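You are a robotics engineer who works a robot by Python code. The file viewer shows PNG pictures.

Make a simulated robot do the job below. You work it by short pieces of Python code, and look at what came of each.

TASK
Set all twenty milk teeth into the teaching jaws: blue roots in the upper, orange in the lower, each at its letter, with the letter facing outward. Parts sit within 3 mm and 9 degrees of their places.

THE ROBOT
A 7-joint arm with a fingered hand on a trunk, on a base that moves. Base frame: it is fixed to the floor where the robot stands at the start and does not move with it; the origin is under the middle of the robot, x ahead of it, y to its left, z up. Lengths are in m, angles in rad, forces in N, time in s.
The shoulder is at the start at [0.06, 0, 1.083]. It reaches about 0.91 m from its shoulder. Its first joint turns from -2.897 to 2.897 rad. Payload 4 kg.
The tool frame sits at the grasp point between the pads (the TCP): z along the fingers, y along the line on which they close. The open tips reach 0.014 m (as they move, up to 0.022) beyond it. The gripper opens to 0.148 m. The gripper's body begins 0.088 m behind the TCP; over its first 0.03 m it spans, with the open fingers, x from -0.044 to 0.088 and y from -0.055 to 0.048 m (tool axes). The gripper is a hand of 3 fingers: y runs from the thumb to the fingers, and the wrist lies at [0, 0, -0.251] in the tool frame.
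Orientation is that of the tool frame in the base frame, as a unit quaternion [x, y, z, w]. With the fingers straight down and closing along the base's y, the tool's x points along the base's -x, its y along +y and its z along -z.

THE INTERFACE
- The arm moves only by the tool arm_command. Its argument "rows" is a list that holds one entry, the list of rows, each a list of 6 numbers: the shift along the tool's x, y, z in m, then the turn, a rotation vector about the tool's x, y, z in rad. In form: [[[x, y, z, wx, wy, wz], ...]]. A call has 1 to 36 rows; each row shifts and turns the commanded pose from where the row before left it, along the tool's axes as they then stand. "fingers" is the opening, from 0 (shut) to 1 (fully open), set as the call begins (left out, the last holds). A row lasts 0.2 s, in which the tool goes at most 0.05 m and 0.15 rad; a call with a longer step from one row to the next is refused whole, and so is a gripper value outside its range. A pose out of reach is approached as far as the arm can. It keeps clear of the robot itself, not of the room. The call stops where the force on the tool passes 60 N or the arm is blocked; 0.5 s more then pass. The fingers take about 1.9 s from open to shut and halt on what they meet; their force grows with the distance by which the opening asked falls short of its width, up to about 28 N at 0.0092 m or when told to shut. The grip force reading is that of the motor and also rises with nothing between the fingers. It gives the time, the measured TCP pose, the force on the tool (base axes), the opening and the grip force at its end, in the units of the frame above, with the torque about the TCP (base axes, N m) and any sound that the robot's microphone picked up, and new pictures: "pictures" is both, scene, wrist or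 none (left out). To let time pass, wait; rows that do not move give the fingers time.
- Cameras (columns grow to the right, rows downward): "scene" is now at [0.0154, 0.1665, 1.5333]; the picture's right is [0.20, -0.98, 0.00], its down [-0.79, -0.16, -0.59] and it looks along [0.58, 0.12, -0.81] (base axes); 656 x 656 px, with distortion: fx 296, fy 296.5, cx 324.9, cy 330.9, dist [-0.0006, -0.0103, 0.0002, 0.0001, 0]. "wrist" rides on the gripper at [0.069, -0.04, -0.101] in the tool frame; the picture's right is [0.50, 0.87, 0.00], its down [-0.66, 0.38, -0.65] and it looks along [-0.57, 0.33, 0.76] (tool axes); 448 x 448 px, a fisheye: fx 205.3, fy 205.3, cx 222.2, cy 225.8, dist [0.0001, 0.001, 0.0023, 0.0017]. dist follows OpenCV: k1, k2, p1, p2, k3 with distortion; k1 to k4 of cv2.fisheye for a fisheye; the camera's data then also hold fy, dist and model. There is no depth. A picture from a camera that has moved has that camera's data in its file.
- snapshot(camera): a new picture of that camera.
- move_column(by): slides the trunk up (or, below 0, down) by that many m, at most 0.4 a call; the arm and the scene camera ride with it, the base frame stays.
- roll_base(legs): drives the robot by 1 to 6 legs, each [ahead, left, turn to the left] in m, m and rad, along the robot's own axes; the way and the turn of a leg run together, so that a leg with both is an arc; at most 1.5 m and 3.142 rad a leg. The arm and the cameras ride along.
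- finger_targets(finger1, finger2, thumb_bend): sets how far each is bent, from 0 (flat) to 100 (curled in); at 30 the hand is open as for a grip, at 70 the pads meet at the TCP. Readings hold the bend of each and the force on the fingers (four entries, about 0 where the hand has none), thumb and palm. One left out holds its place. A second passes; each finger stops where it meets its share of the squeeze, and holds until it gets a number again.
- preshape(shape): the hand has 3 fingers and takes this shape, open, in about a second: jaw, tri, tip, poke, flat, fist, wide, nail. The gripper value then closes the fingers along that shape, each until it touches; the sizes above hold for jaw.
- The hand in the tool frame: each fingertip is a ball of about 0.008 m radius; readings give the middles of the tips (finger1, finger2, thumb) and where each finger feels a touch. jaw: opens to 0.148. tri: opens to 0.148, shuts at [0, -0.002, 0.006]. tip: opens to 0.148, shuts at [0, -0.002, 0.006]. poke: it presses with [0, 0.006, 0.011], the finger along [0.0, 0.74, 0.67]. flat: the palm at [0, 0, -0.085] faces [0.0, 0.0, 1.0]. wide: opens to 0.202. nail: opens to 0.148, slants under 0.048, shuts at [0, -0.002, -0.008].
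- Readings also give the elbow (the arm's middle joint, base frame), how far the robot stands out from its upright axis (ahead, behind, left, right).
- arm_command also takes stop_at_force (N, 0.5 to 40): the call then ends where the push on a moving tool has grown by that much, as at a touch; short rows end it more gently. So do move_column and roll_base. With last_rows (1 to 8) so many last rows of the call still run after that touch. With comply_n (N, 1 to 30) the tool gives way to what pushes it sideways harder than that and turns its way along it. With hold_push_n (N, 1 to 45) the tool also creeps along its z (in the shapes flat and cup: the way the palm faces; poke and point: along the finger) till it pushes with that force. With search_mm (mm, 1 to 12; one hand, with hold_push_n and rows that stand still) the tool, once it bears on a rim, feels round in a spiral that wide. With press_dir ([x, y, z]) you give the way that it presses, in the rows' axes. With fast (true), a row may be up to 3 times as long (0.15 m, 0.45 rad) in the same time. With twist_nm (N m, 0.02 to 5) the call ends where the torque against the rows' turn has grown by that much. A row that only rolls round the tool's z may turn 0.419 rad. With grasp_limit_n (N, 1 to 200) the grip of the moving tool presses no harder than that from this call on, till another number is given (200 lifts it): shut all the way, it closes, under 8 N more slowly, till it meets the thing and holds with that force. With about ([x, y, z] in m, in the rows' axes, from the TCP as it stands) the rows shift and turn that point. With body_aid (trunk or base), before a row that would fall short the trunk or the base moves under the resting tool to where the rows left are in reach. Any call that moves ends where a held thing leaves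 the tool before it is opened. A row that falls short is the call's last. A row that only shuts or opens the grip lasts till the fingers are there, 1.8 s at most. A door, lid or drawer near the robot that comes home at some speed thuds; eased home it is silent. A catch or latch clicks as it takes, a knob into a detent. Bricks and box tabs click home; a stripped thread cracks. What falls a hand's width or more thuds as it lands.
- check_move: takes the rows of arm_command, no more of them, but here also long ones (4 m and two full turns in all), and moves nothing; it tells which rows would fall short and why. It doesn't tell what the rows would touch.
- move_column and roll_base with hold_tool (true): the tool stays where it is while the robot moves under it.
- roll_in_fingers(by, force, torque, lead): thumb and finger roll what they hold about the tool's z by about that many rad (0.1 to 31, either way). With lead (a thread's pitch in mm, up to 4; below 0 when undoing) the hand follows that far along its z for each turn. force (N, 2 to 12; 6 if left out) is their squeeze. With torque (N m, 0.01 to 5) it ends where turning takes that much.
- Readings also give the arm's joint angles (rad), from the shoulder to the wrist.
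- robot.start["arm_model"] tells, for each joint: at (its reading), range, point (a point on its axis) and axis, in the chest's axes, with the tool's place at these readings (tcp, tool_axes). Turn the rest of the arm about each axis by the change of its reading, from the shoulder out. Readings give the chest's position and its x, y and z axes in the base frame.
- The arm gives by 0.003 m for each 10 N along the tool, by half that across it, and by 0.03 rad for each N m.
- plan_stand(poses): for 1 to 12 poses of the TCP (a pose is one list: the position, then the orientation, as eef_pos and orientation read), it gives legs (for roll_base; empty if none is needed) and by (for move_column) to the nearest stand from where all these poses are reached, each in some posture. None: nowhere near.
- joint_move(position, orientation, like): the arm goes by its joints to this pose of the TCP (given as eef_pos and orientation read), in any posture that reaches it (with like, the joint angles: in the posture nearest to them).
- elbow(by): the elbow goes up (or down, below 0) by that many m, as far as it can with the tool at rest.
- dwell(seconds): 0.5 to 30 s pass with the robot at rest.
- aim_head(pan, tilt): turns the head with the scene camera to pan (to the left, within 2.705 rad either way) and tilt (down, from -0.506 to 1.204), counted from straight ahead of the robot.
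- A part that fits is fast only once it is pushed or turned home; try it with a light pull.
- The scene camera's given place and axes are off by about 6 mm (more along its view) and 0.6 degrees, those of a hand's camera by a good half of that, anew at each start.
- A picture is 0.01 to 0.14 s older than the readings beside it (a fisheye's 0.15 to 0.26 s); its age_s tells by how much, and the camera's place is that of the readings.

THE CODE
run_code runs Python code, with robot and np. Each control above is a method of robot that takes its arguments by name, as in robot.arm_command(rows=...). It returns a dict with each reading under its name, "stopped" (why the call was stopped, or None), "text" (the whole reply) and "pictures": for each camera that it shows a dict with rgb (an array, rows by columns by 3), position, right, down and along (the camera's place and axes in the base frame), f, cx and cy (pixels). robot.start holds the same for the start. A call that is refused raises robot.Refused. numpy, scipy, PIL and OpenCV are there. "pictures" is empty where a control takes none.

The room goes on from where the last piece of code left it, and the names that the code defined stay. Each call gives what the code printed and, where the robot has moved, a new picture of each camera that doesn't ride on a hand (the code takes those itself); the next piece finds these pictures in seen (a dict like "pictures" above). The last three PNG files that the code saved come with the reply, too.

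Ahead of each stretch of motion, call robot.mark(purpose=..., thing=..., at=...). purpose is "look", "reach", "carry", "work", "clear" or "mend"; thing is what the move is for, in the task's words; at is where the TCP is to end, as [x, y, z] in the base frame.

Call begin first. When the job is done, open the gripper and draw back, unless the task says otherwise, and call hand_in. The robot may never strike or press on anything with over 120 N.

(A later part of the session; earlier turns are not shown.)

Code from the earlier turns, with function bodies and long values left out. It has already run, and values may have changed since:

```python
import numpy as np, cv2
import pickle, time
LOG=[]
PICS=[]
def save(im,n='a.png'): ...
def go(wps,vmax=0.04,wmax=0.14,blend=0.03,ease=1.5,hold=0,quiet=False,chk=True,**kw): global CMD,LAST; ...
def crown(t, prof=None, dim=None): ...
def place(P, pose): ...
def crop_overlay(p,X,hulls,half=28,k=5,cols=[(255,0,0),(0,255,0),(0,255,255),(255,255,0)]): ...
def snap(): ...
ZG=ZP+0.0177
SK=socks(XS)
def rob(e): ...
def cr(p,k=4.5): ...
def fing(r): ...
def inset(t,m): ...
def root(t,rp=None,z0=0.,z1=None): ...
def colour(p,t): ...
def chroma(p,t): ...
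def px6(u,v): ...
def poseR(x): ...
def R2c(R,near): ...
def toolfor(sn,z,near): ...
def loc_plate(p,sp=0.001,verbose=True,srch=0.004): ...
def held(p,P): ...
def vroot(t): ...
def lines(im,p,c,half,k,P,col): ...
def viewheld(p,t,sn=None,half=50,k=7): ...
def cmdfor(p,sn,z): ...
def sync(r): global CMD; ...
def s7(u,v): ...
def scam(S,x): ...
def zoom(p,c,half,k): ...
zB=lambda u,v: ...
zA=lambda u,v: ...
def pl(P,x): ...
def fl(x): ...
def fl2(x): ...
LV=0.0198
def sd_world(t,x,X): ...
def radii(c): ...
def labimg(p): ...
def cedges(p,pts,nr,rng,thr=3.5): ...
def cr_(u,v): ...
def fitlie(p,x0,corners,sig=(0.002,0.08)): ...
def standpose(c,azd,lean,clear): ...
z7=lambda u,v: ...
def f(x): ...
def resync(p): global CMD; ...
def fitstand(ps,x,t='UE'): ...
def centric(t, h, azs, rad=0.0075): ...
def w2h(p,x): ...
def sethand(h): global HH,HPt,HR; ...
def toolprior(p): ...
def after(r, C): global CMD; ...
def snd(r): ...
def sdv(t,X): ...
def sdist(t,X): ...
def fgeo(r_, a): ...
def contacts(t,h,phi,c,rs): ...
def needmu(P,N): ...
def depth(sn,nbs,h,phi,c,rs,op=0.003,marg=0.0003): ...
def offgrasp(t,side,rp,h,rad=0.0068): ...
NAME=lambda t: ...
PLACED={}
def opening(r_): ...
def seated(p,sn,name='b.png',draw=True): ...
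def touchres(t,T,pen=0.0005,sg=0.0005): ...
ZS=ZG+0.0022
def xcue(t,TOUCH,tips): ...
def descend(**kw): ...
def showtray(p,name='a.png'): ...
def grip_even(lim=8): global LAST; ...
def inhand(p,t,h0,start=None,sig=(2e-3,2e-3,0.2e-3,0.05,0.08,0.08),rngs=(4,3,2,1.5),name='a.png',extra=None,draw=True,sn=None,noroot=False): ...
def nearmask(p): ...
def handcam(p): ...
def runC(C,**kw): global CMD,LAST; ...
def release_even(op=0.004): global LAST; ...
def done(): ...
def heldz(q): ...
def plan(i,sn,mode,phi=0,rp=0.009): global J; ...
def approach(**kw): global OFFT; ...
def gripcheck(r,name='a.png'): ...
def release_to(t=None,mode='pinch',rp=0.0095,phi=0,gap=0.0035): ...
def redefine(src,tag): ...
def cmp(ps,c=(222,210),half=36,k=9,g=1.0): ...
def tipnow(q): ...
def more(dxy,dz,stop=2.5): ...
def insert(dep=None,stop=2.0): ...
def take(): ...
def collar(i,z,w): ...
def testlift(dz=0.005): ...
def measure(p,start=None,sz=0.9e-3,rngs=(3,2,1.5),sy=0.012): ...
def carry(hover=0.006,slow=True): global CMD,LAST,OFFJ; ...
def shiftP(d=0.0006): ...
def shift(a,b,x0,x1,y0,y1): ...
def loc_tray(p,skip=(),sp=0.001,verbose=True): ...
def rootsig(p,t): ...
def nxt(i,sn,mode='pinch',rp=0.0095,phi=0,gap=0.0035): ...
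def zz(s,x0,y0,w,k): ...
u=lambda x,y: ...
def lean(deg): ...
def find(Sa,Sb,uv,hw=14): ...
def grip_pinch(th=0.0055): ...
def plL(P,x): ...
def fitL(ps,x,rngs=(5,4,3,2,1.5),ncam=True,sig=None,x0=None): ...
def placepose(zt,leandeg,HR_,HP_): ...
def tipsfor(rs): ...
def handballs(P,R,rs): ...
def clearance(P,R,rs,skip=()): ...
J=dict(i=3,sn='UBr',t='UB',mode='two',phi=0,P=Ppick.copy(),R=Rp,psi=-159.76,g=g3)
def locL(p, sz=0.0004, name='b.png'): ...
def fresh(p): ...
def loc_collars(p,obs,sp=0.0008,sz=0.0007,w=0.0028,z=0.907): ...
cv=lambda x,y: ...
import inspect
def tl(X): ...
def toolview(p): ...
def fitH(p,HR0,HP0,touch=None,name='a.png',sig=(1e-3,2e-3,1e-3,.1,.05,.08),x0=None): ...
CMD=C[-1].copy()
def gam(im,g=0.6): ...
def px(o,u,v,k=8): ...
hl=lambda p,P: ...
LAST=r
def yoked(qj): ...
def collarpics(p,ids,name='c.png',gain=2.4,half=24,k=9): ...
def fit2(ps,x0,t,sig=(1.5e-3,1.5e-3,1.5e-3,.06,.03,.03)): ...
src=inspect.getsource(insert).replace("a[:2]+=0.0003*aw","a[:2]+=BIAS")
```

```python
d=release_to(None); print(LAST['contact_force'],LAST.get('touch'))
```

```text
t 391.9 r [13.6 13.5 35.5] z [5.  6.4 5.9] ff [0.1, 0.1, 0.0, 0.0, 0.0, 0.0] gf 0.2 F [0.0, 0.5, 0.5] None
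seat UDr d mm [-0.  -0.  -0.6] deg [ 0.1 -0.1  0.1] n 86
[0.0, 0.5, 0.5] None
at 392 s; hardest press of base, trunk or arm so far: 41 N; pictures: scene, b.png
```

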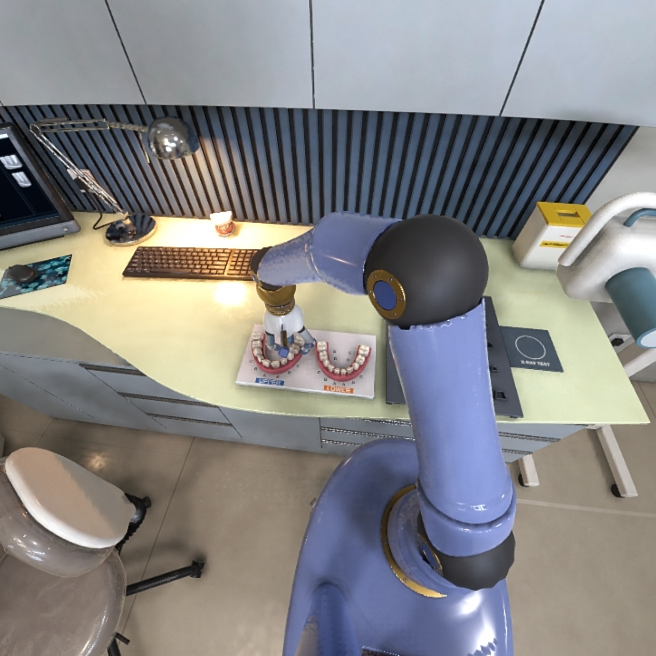

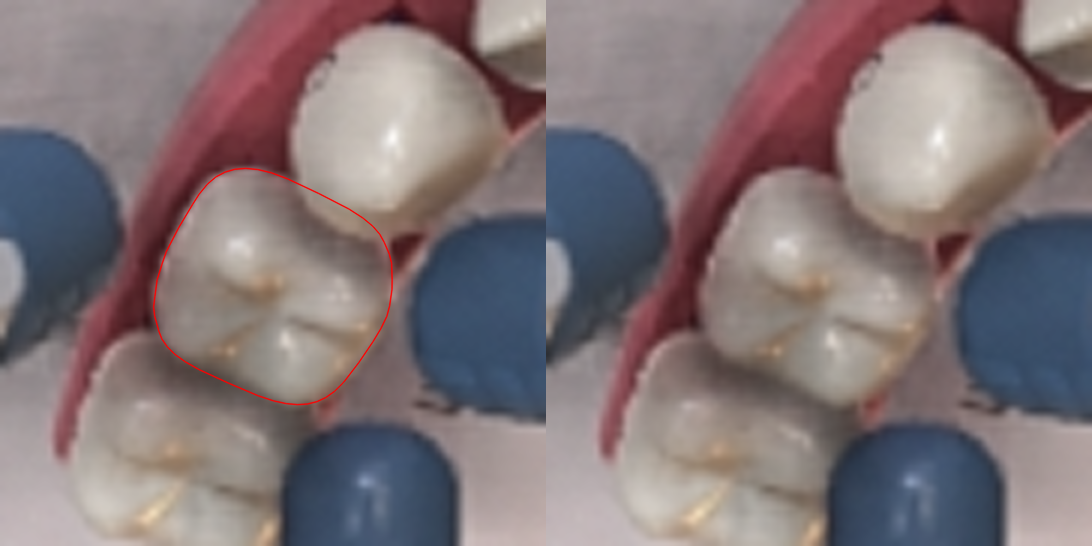

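```python
p=PICS[-1];save(cv2.resize(p['rgb'],None,fx=3,fy=3,interpolation=cv2.INTER_CUBIC),'a.png');print(ZS,ZG,LV,len(PLACED),PLACED)
for c,r_ in LOG:
    F=np.array(r_['contact_force'])
    if np.linalg.norm(F)>5: print(r_['time'],c[:4].round(4),F,r_['finger forces'],r_.get('touch'),str(r_['stopped'])[:40])
```

```text
0.9105206554003336 0.9083206554003336 0.0198 20 {'UEr': 17, 'UAl': 18, 'LAl': 15, 'LAr': 4, 'UAr': 9, 'LBl': 1, 'LBr': 6, 'LCl': 2, 'LCr': 8, 'UBl': 16, 'UCl': 0, 'LDl': 12, 'LDr': 13, 'LEr': 19, 'LEl': 5, 'UDl': 11, 'UEl': 7, 'UBr': 3, 'UCr': 10, 'UDr': 14}
66.4 [ 0.4515  0.3744  0.9175 -7.3748] [ 2.8 -0.5 17.8] [25.4, 30.2, 0.0, 0.1, 20.2, 0.1] [[0.0152, 0.0084, 0.0056], [-0.0118, 0.0069, 0.0087], [0.0001, -0.0137, 0.005]] None
73.9 [ 0.4504  0.3752  0.9246 -5.4934] [-0.2 -2.1 16.8] [14.0, 14.0, 0.1, 0.1, 14.4, 0.0] [[0.0112, 0.0078, 0.0053], [-0.0123, 0.0078, 0.0062], [-0.0008, -0.0114, 0.005]] None
at 392 s; hardest press of base, trunk or arm so far: 41 N; pictures: a.png
```

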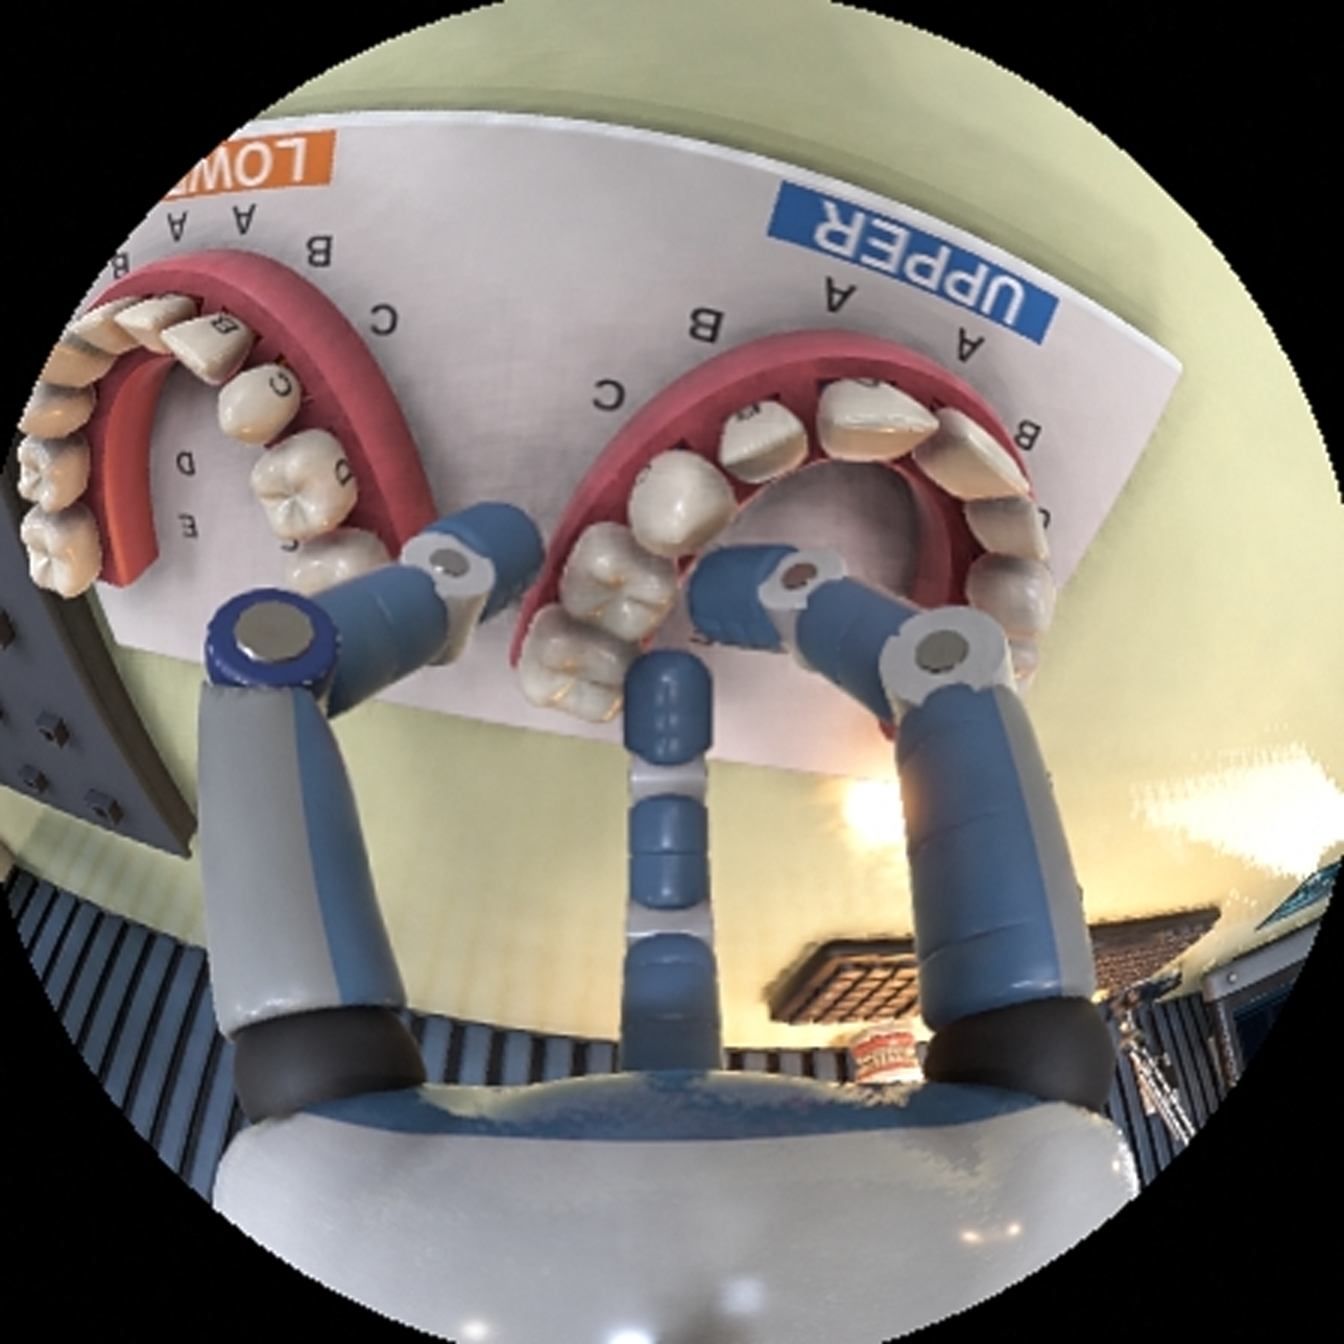

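```python
e1=np.r_[0.39,0.362,0.985,-14,0,0]
robot.mark(purpose='clear',thing='milk teeth in the teaching jaws',at=(e1[:3]+[0.002,0.001,-0.004]).tolist())
u0=CMD.copy();u0[2]=0.975
r=go([u0,e1],blend=[0.012],vmax=0.025,hold=3);fing(r)
time.sleep(0.2);pf=snap();loc_plate(pf,sp=0.001);J['fin1']=pf
save(cv2.resize(pf['rgb'],None,fx=3,fy=3,interpolation=cv2.INTER_CUBIC),'a.png')
for sn in sorted(PLACED):
    try: seated(pf,sn,draw=False)
    except Exception as e: print(sn,'hidden')
```

```text
t 393.6 cmd [  0.39    0.362   0.985 -14.   ] err mm [ 2.5  0.1 -4. ] deg [-0.2 -0.6 -0. ] F [-0.5, 0.3, 0.1] w 0.0296 gf 0.1 j7 -0.426 stop None
  r [13.6 13.5 35.5] z [5.  6.4 5.9] ff [0.0, 0.0, 0.0, 0.0, 0.0, 0.1] touch None
loc_plate n 16 rms px 0.08 d [-0.2  0.2  0.8] [-0.03 -0.   -0.13] P-cmd [ 2.   0.6 -4.9] [-0.2  -0.59 -0.19]
seat LAl d mm [0.2 0.2 0.3] deg [-0.3 -0.4  0.2] n 44
seat LAr d mm [ 0.1  0.  -0.1] deg [-0.2 -0.  -0.2] n 39
seat LBl d mm [ 0.   0.  -0.4] deg [-0.3 -0.2 -0. ] n 47
seat LBr d mm [ 0.2  0.1 -0.6] deg [ 0.  -0.2  0.1] n 44
seat LCl d mm [-0.  -0.2 -0.2] deg [ 0.1  0.3 -0.2] n 51
seat LCr d mm [-0.  -0.  -0.2] deg [-0.1  0.  -0. ] n 39
seat LDl d mm [ 0.   0.1 -5. ] deg [ 0.2 -0.2 -0. ] n 15
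seat LDr d mm [-0.1 -0.1 -0.5] deg [-0.1  0.2 -0.2] n 50
seat LEl d mm [-0.  -0.2 -1. ] deg [-0.4  0.2 -0. ] n 17
seat LEr d mm [-0.  -0.  -0.3] deg [-0.2  0.1 -0.1] n 39
seat UAl d mm [ 0.2 -0.1  0.3] deg [-0.   0.2  0. ] n 55
seat UAr d mm [ 0.1 -0.1  0.9] deg [ 0.8  0.3 -0.2] n 59
seat UBl d mm [ 0.  -0.  -0.2] deg [-0.3  0.1  0.1] n 40
seat UBr d mm [-0.   0.   0.7] deg [-0.  -0.2 -0.1] n 44
seat UCl d mm [ 0.  -0.   0.6] deg [-0.1  0.   0. ] n 14
seat UCr d mm [-0.1  0.1  0. ] deg [-0.  -0.2 -0.1] n 21
seat UDl d mm [0. 0. 0.] deg [0. 0. 0.] n 0
seat UDr d mm [-0.   0.  -0.2] deg [-0.1  0.  -0. ] n 24
seat UEl d mm [0. 0. 0.] deg [0. 0. 0.] n 0
seat UEr d mm [ 0.   0.  -0.6] deg [ 0.2 -0.2  0. ] n 24
at 394 s; hardest press of base, trunk or arm so far: 41 N; pictures: scene, a.png
```

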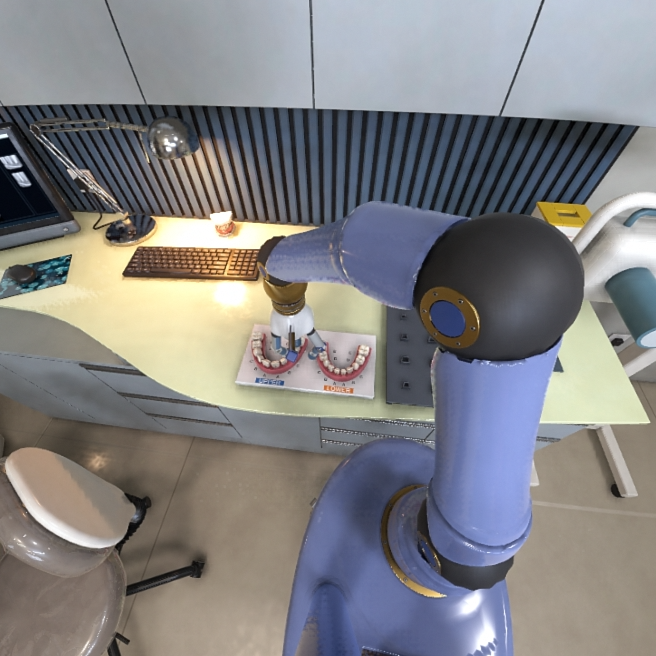

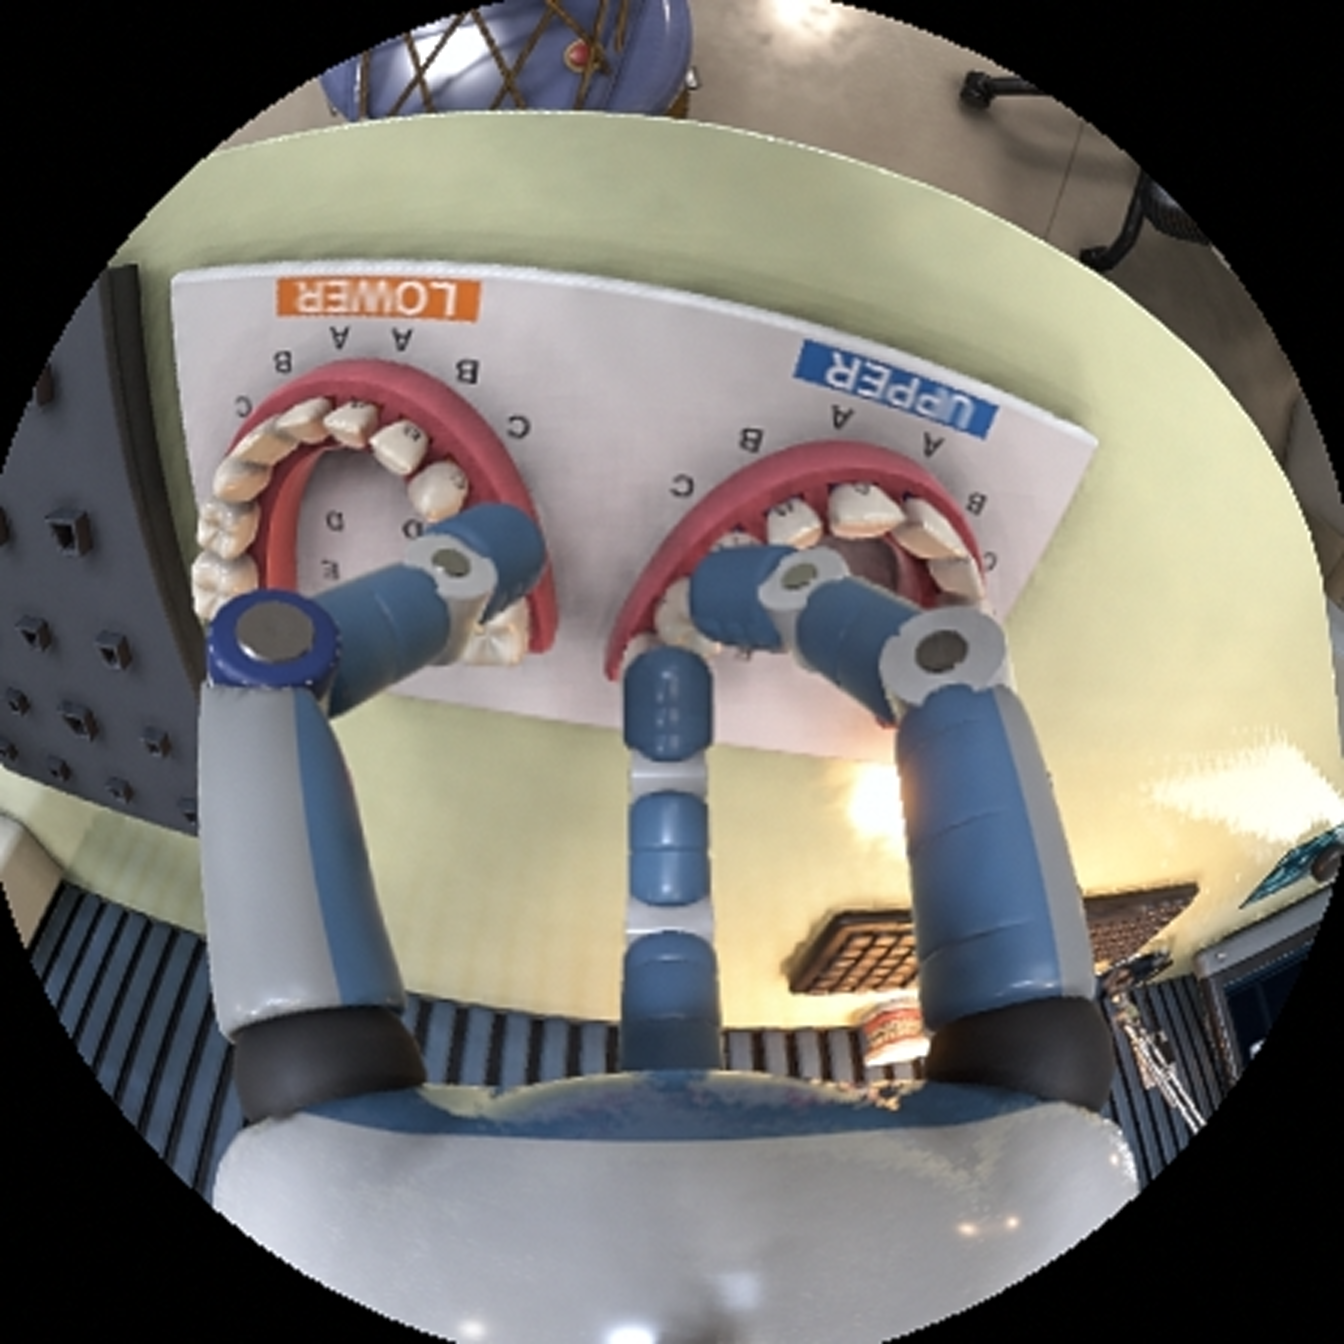

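```python
e2_=np.r_[0.47,0.355,1.065,-18,0,0]
robot.mark(purpose='clear',thing='milk teeth in the teaching jaws',at=(e2_[:3]+[0.002,0.001,-0.004]).tolist())
r=go([e2_],vmax=0.018,ease=2,hold=3,fingers=1.0);fing(r);print('leant' in r['text'],r['width'])
time.sleep(0.3);pf2=snap();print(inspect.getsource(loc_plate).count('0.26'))
redefine(inspect.getsource(loc_plate).replace(">0.26",">0.36"),'lp9');loc_plate(pf2,sp=0.001);J['fin2']=pf2
for sn in sorted(PLACED):
    try: seated(pf2,sn,draw=False)
    except Exception as e: print(sn,'hidden')
H=[place(crown(sn[:2]),np.r_[SK[sn]['c'],ZS,SK[sn]['az'],0,0]) for sn in PLACED]
XU=np.array([0.412,0.432,0.915]);XLo=np.array([0.418,0.264,0.915])
save(np.vstack([np.hstack([crop_overlay(pf2,X,H,56,6,cols=[(0,255,0)]*4),crop_overlay(pf2,X,[],56,6)]) for X in (XU,XLo)]),'a.png')
s=robot.snapshot(camera='scene')['pictures']['scene'];s0=robot.start['pictures']['scene']
save(np.hstack([s0['rgb'],s['rgb']]),'b.png')
```

```text
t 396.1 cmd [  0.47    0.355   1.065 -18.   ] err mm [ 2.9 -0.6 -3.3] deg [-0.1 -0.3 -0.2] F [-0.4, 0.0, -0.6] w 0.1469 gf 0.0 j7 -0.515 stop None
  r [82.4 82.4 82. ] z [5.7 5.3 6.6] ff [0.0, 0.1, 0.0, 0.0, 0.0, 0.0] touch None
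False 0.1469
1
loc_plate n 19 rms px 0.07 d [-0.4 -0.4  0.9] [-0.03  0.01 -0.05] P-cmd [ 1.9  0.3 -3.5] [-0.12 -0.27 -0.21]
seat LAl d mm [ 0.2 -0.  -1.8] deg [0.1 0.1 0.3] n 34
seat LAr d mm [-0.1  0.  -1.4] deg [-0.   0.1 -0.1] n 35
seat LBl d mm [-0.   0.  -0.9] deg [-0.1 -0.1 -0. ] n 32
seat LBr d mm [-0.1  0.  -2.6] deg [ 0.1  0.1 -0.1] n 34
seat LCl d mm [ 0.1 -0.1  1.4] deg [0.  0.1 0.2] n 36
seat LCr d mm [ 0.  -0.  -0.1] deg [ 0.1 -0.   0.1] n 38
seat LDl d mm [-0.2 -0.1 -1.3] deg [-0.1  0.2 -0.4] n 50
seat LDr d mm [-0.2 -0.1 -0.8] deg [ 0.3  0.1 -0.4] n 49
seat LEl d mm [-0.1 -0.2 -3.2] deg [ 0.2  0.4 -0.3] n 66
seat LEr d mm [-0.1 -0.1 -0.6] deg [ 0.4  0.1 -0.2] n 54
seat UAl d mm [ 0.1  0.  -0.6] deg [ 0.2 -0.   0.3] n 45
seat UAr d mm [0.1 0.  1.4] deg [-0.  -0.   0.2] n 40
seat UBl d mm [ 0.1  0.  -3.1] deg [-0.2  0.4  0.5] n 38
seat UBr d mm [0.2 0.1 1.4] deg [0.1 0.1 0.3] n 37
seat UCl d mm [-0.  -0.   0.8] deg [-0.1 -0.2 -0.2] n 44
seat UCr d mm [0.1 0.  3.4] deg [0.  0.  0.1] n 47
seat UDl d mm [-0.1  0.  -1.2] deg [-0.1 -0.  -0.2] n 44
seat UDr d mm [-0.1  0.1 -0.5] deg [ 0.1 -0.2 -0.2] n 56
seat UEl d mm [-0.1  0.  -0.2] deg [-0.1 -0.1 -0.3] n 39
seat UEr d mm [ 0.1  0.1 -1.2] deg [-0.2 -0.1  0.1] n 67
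at 396 s; hardest press of base, trunk or arm so far: 41 N; pictures: scene, a.png, b.png
```

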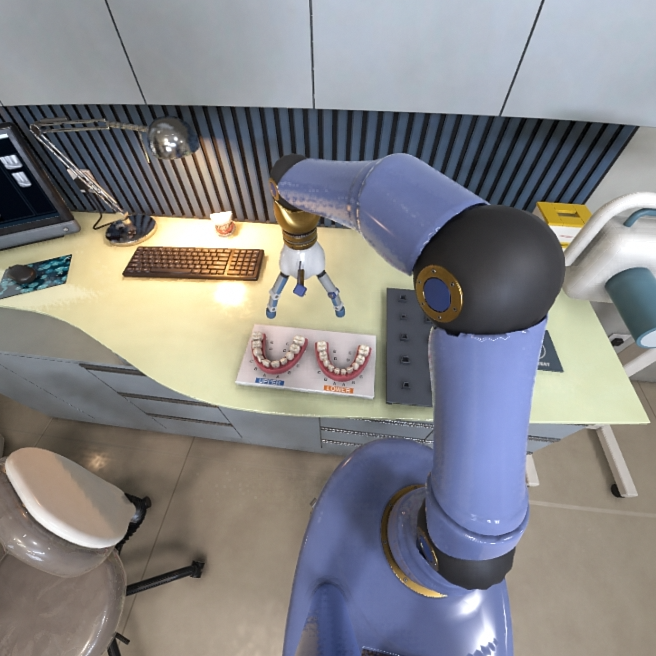

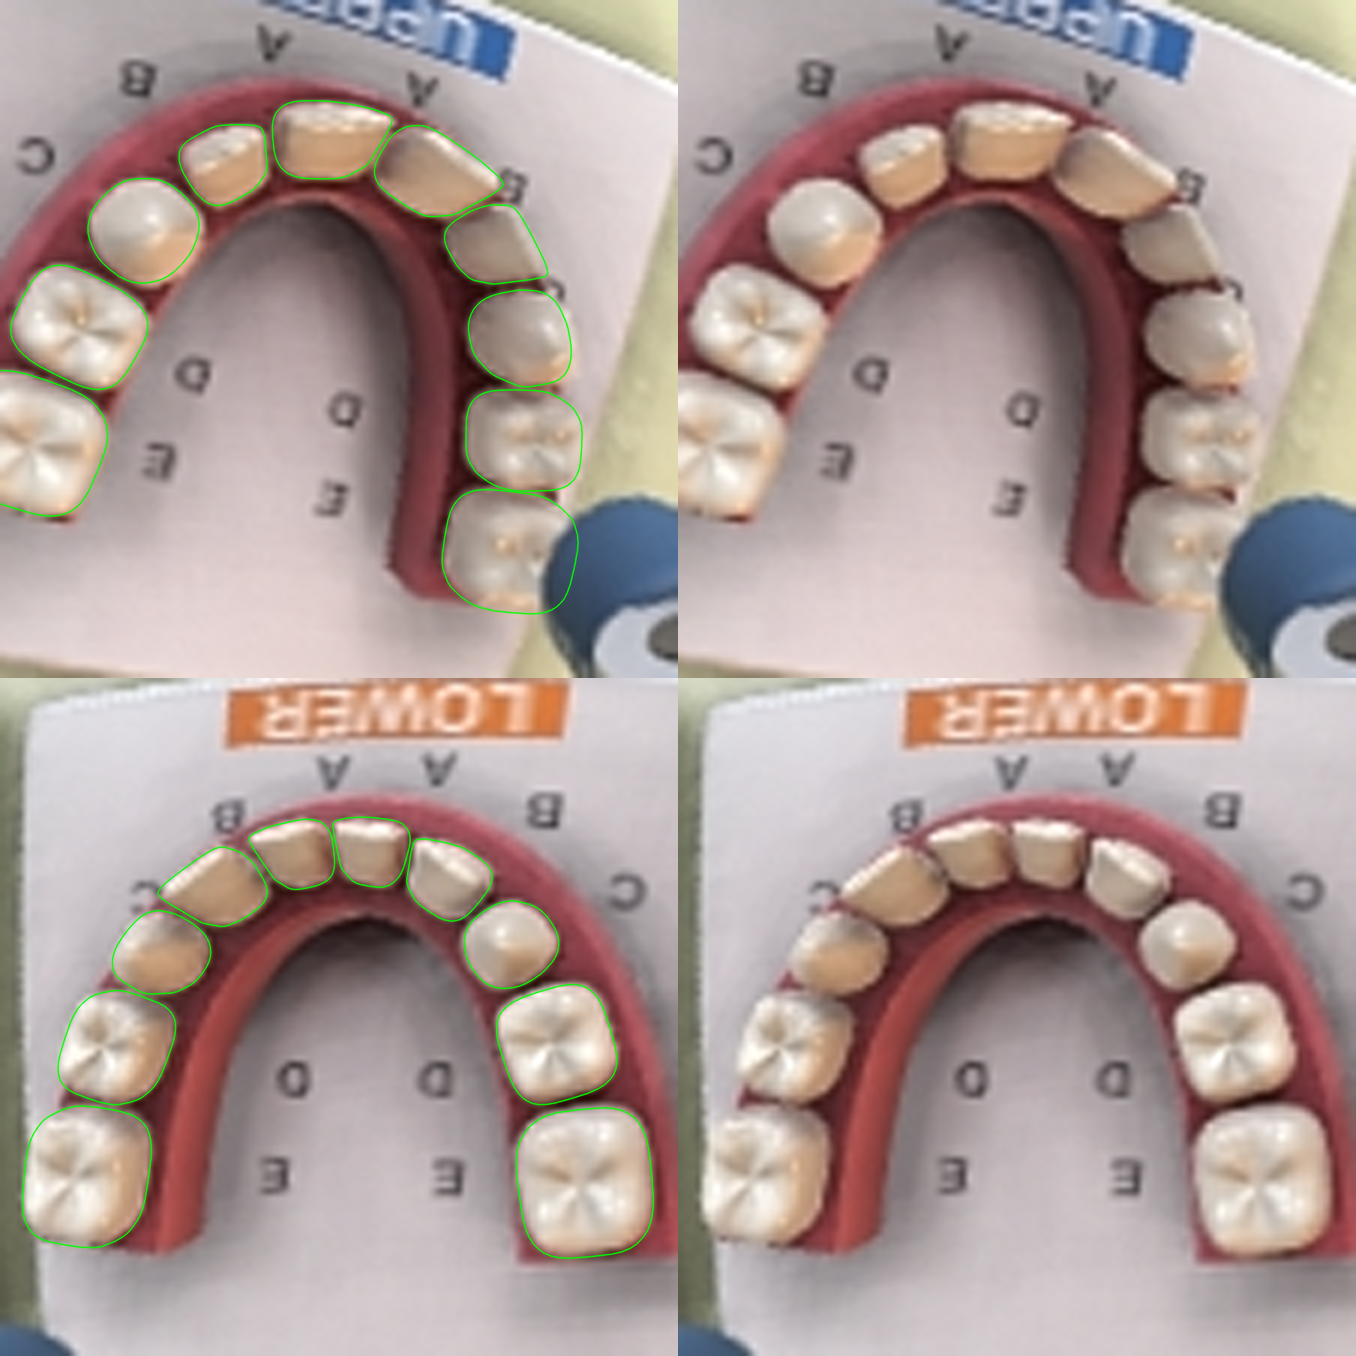

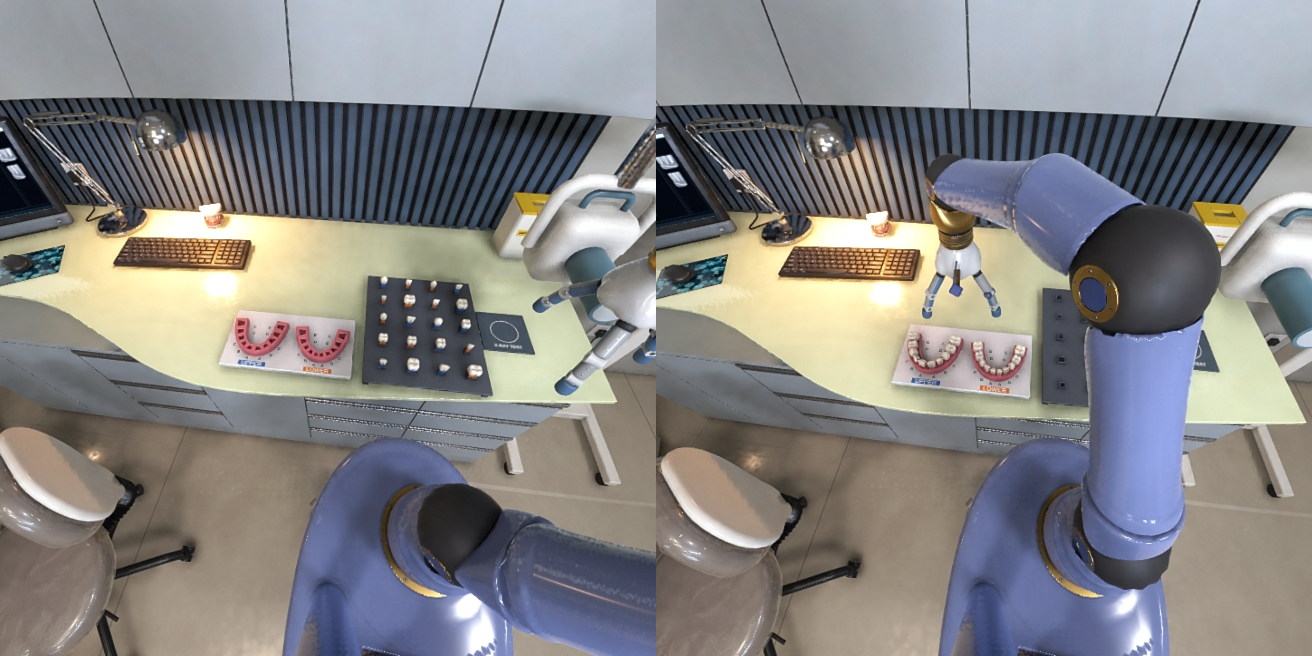

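```python
k=[i for i,x in enumerate(PICS) if x is pf][0];pr=PICS[k-1]
for sn in ('UCr','UBr','UAr','UBl','UCl','LDl','LCl','LBr','LEl','UDr'): seated(pr,sn,draw=False)
print(LAST['text'][-90:])
```

```text
seat UCr d mm [-0.3  0.2  0.7] deg [ 0.5 -0.4 -0.2] n 88
seat UBr d mm [-0.   0.1  1.3] deg [-0.3 -0.2 -0. ] n 73
seat UAr d mm [ 0.2 -0.2  1.6] deg [ 1.8  0.5 -0.3] n 91
seat UBl d mm [ 0.  -0.  -0.3] deg [-0.1 -0.2 -0.3] n 51
seat UCl d mm [-0.2 -0.   0.4] deg [-0.2 -0.5 -0.7] n 40
seat LDl d mm [-0.2 -0.3 -0.6] deg [ 0.3  0.6 -0.3] n 89
seat LCl d mm [ 0.  -0.2 -0.1] deg [ 0.1 -0.  -0.3] n 73
seat LBr d mm [ 0.   0.  -0.8] deg [ 0.3 -0.1  0.3] n 29
seat LEl d mm [-0.1 -0.1 -0.4] deg [ 0.6  0.3 -0.3] n 35
seat UDr d mm [-0.  -0.  -0.6] deg [ 0.1 -0.1  0.1] n 86
001, 1.0]]
head pan, tilt: [0.204, 0.935]
hardest press of base, trunk or arm so far: 41 N
at 396 s; hardest press of base, trunk or arm so far: 41 N; pictures: none, as the robot has not moved
```

Request:
hand_in()

```text
Handed in.
```

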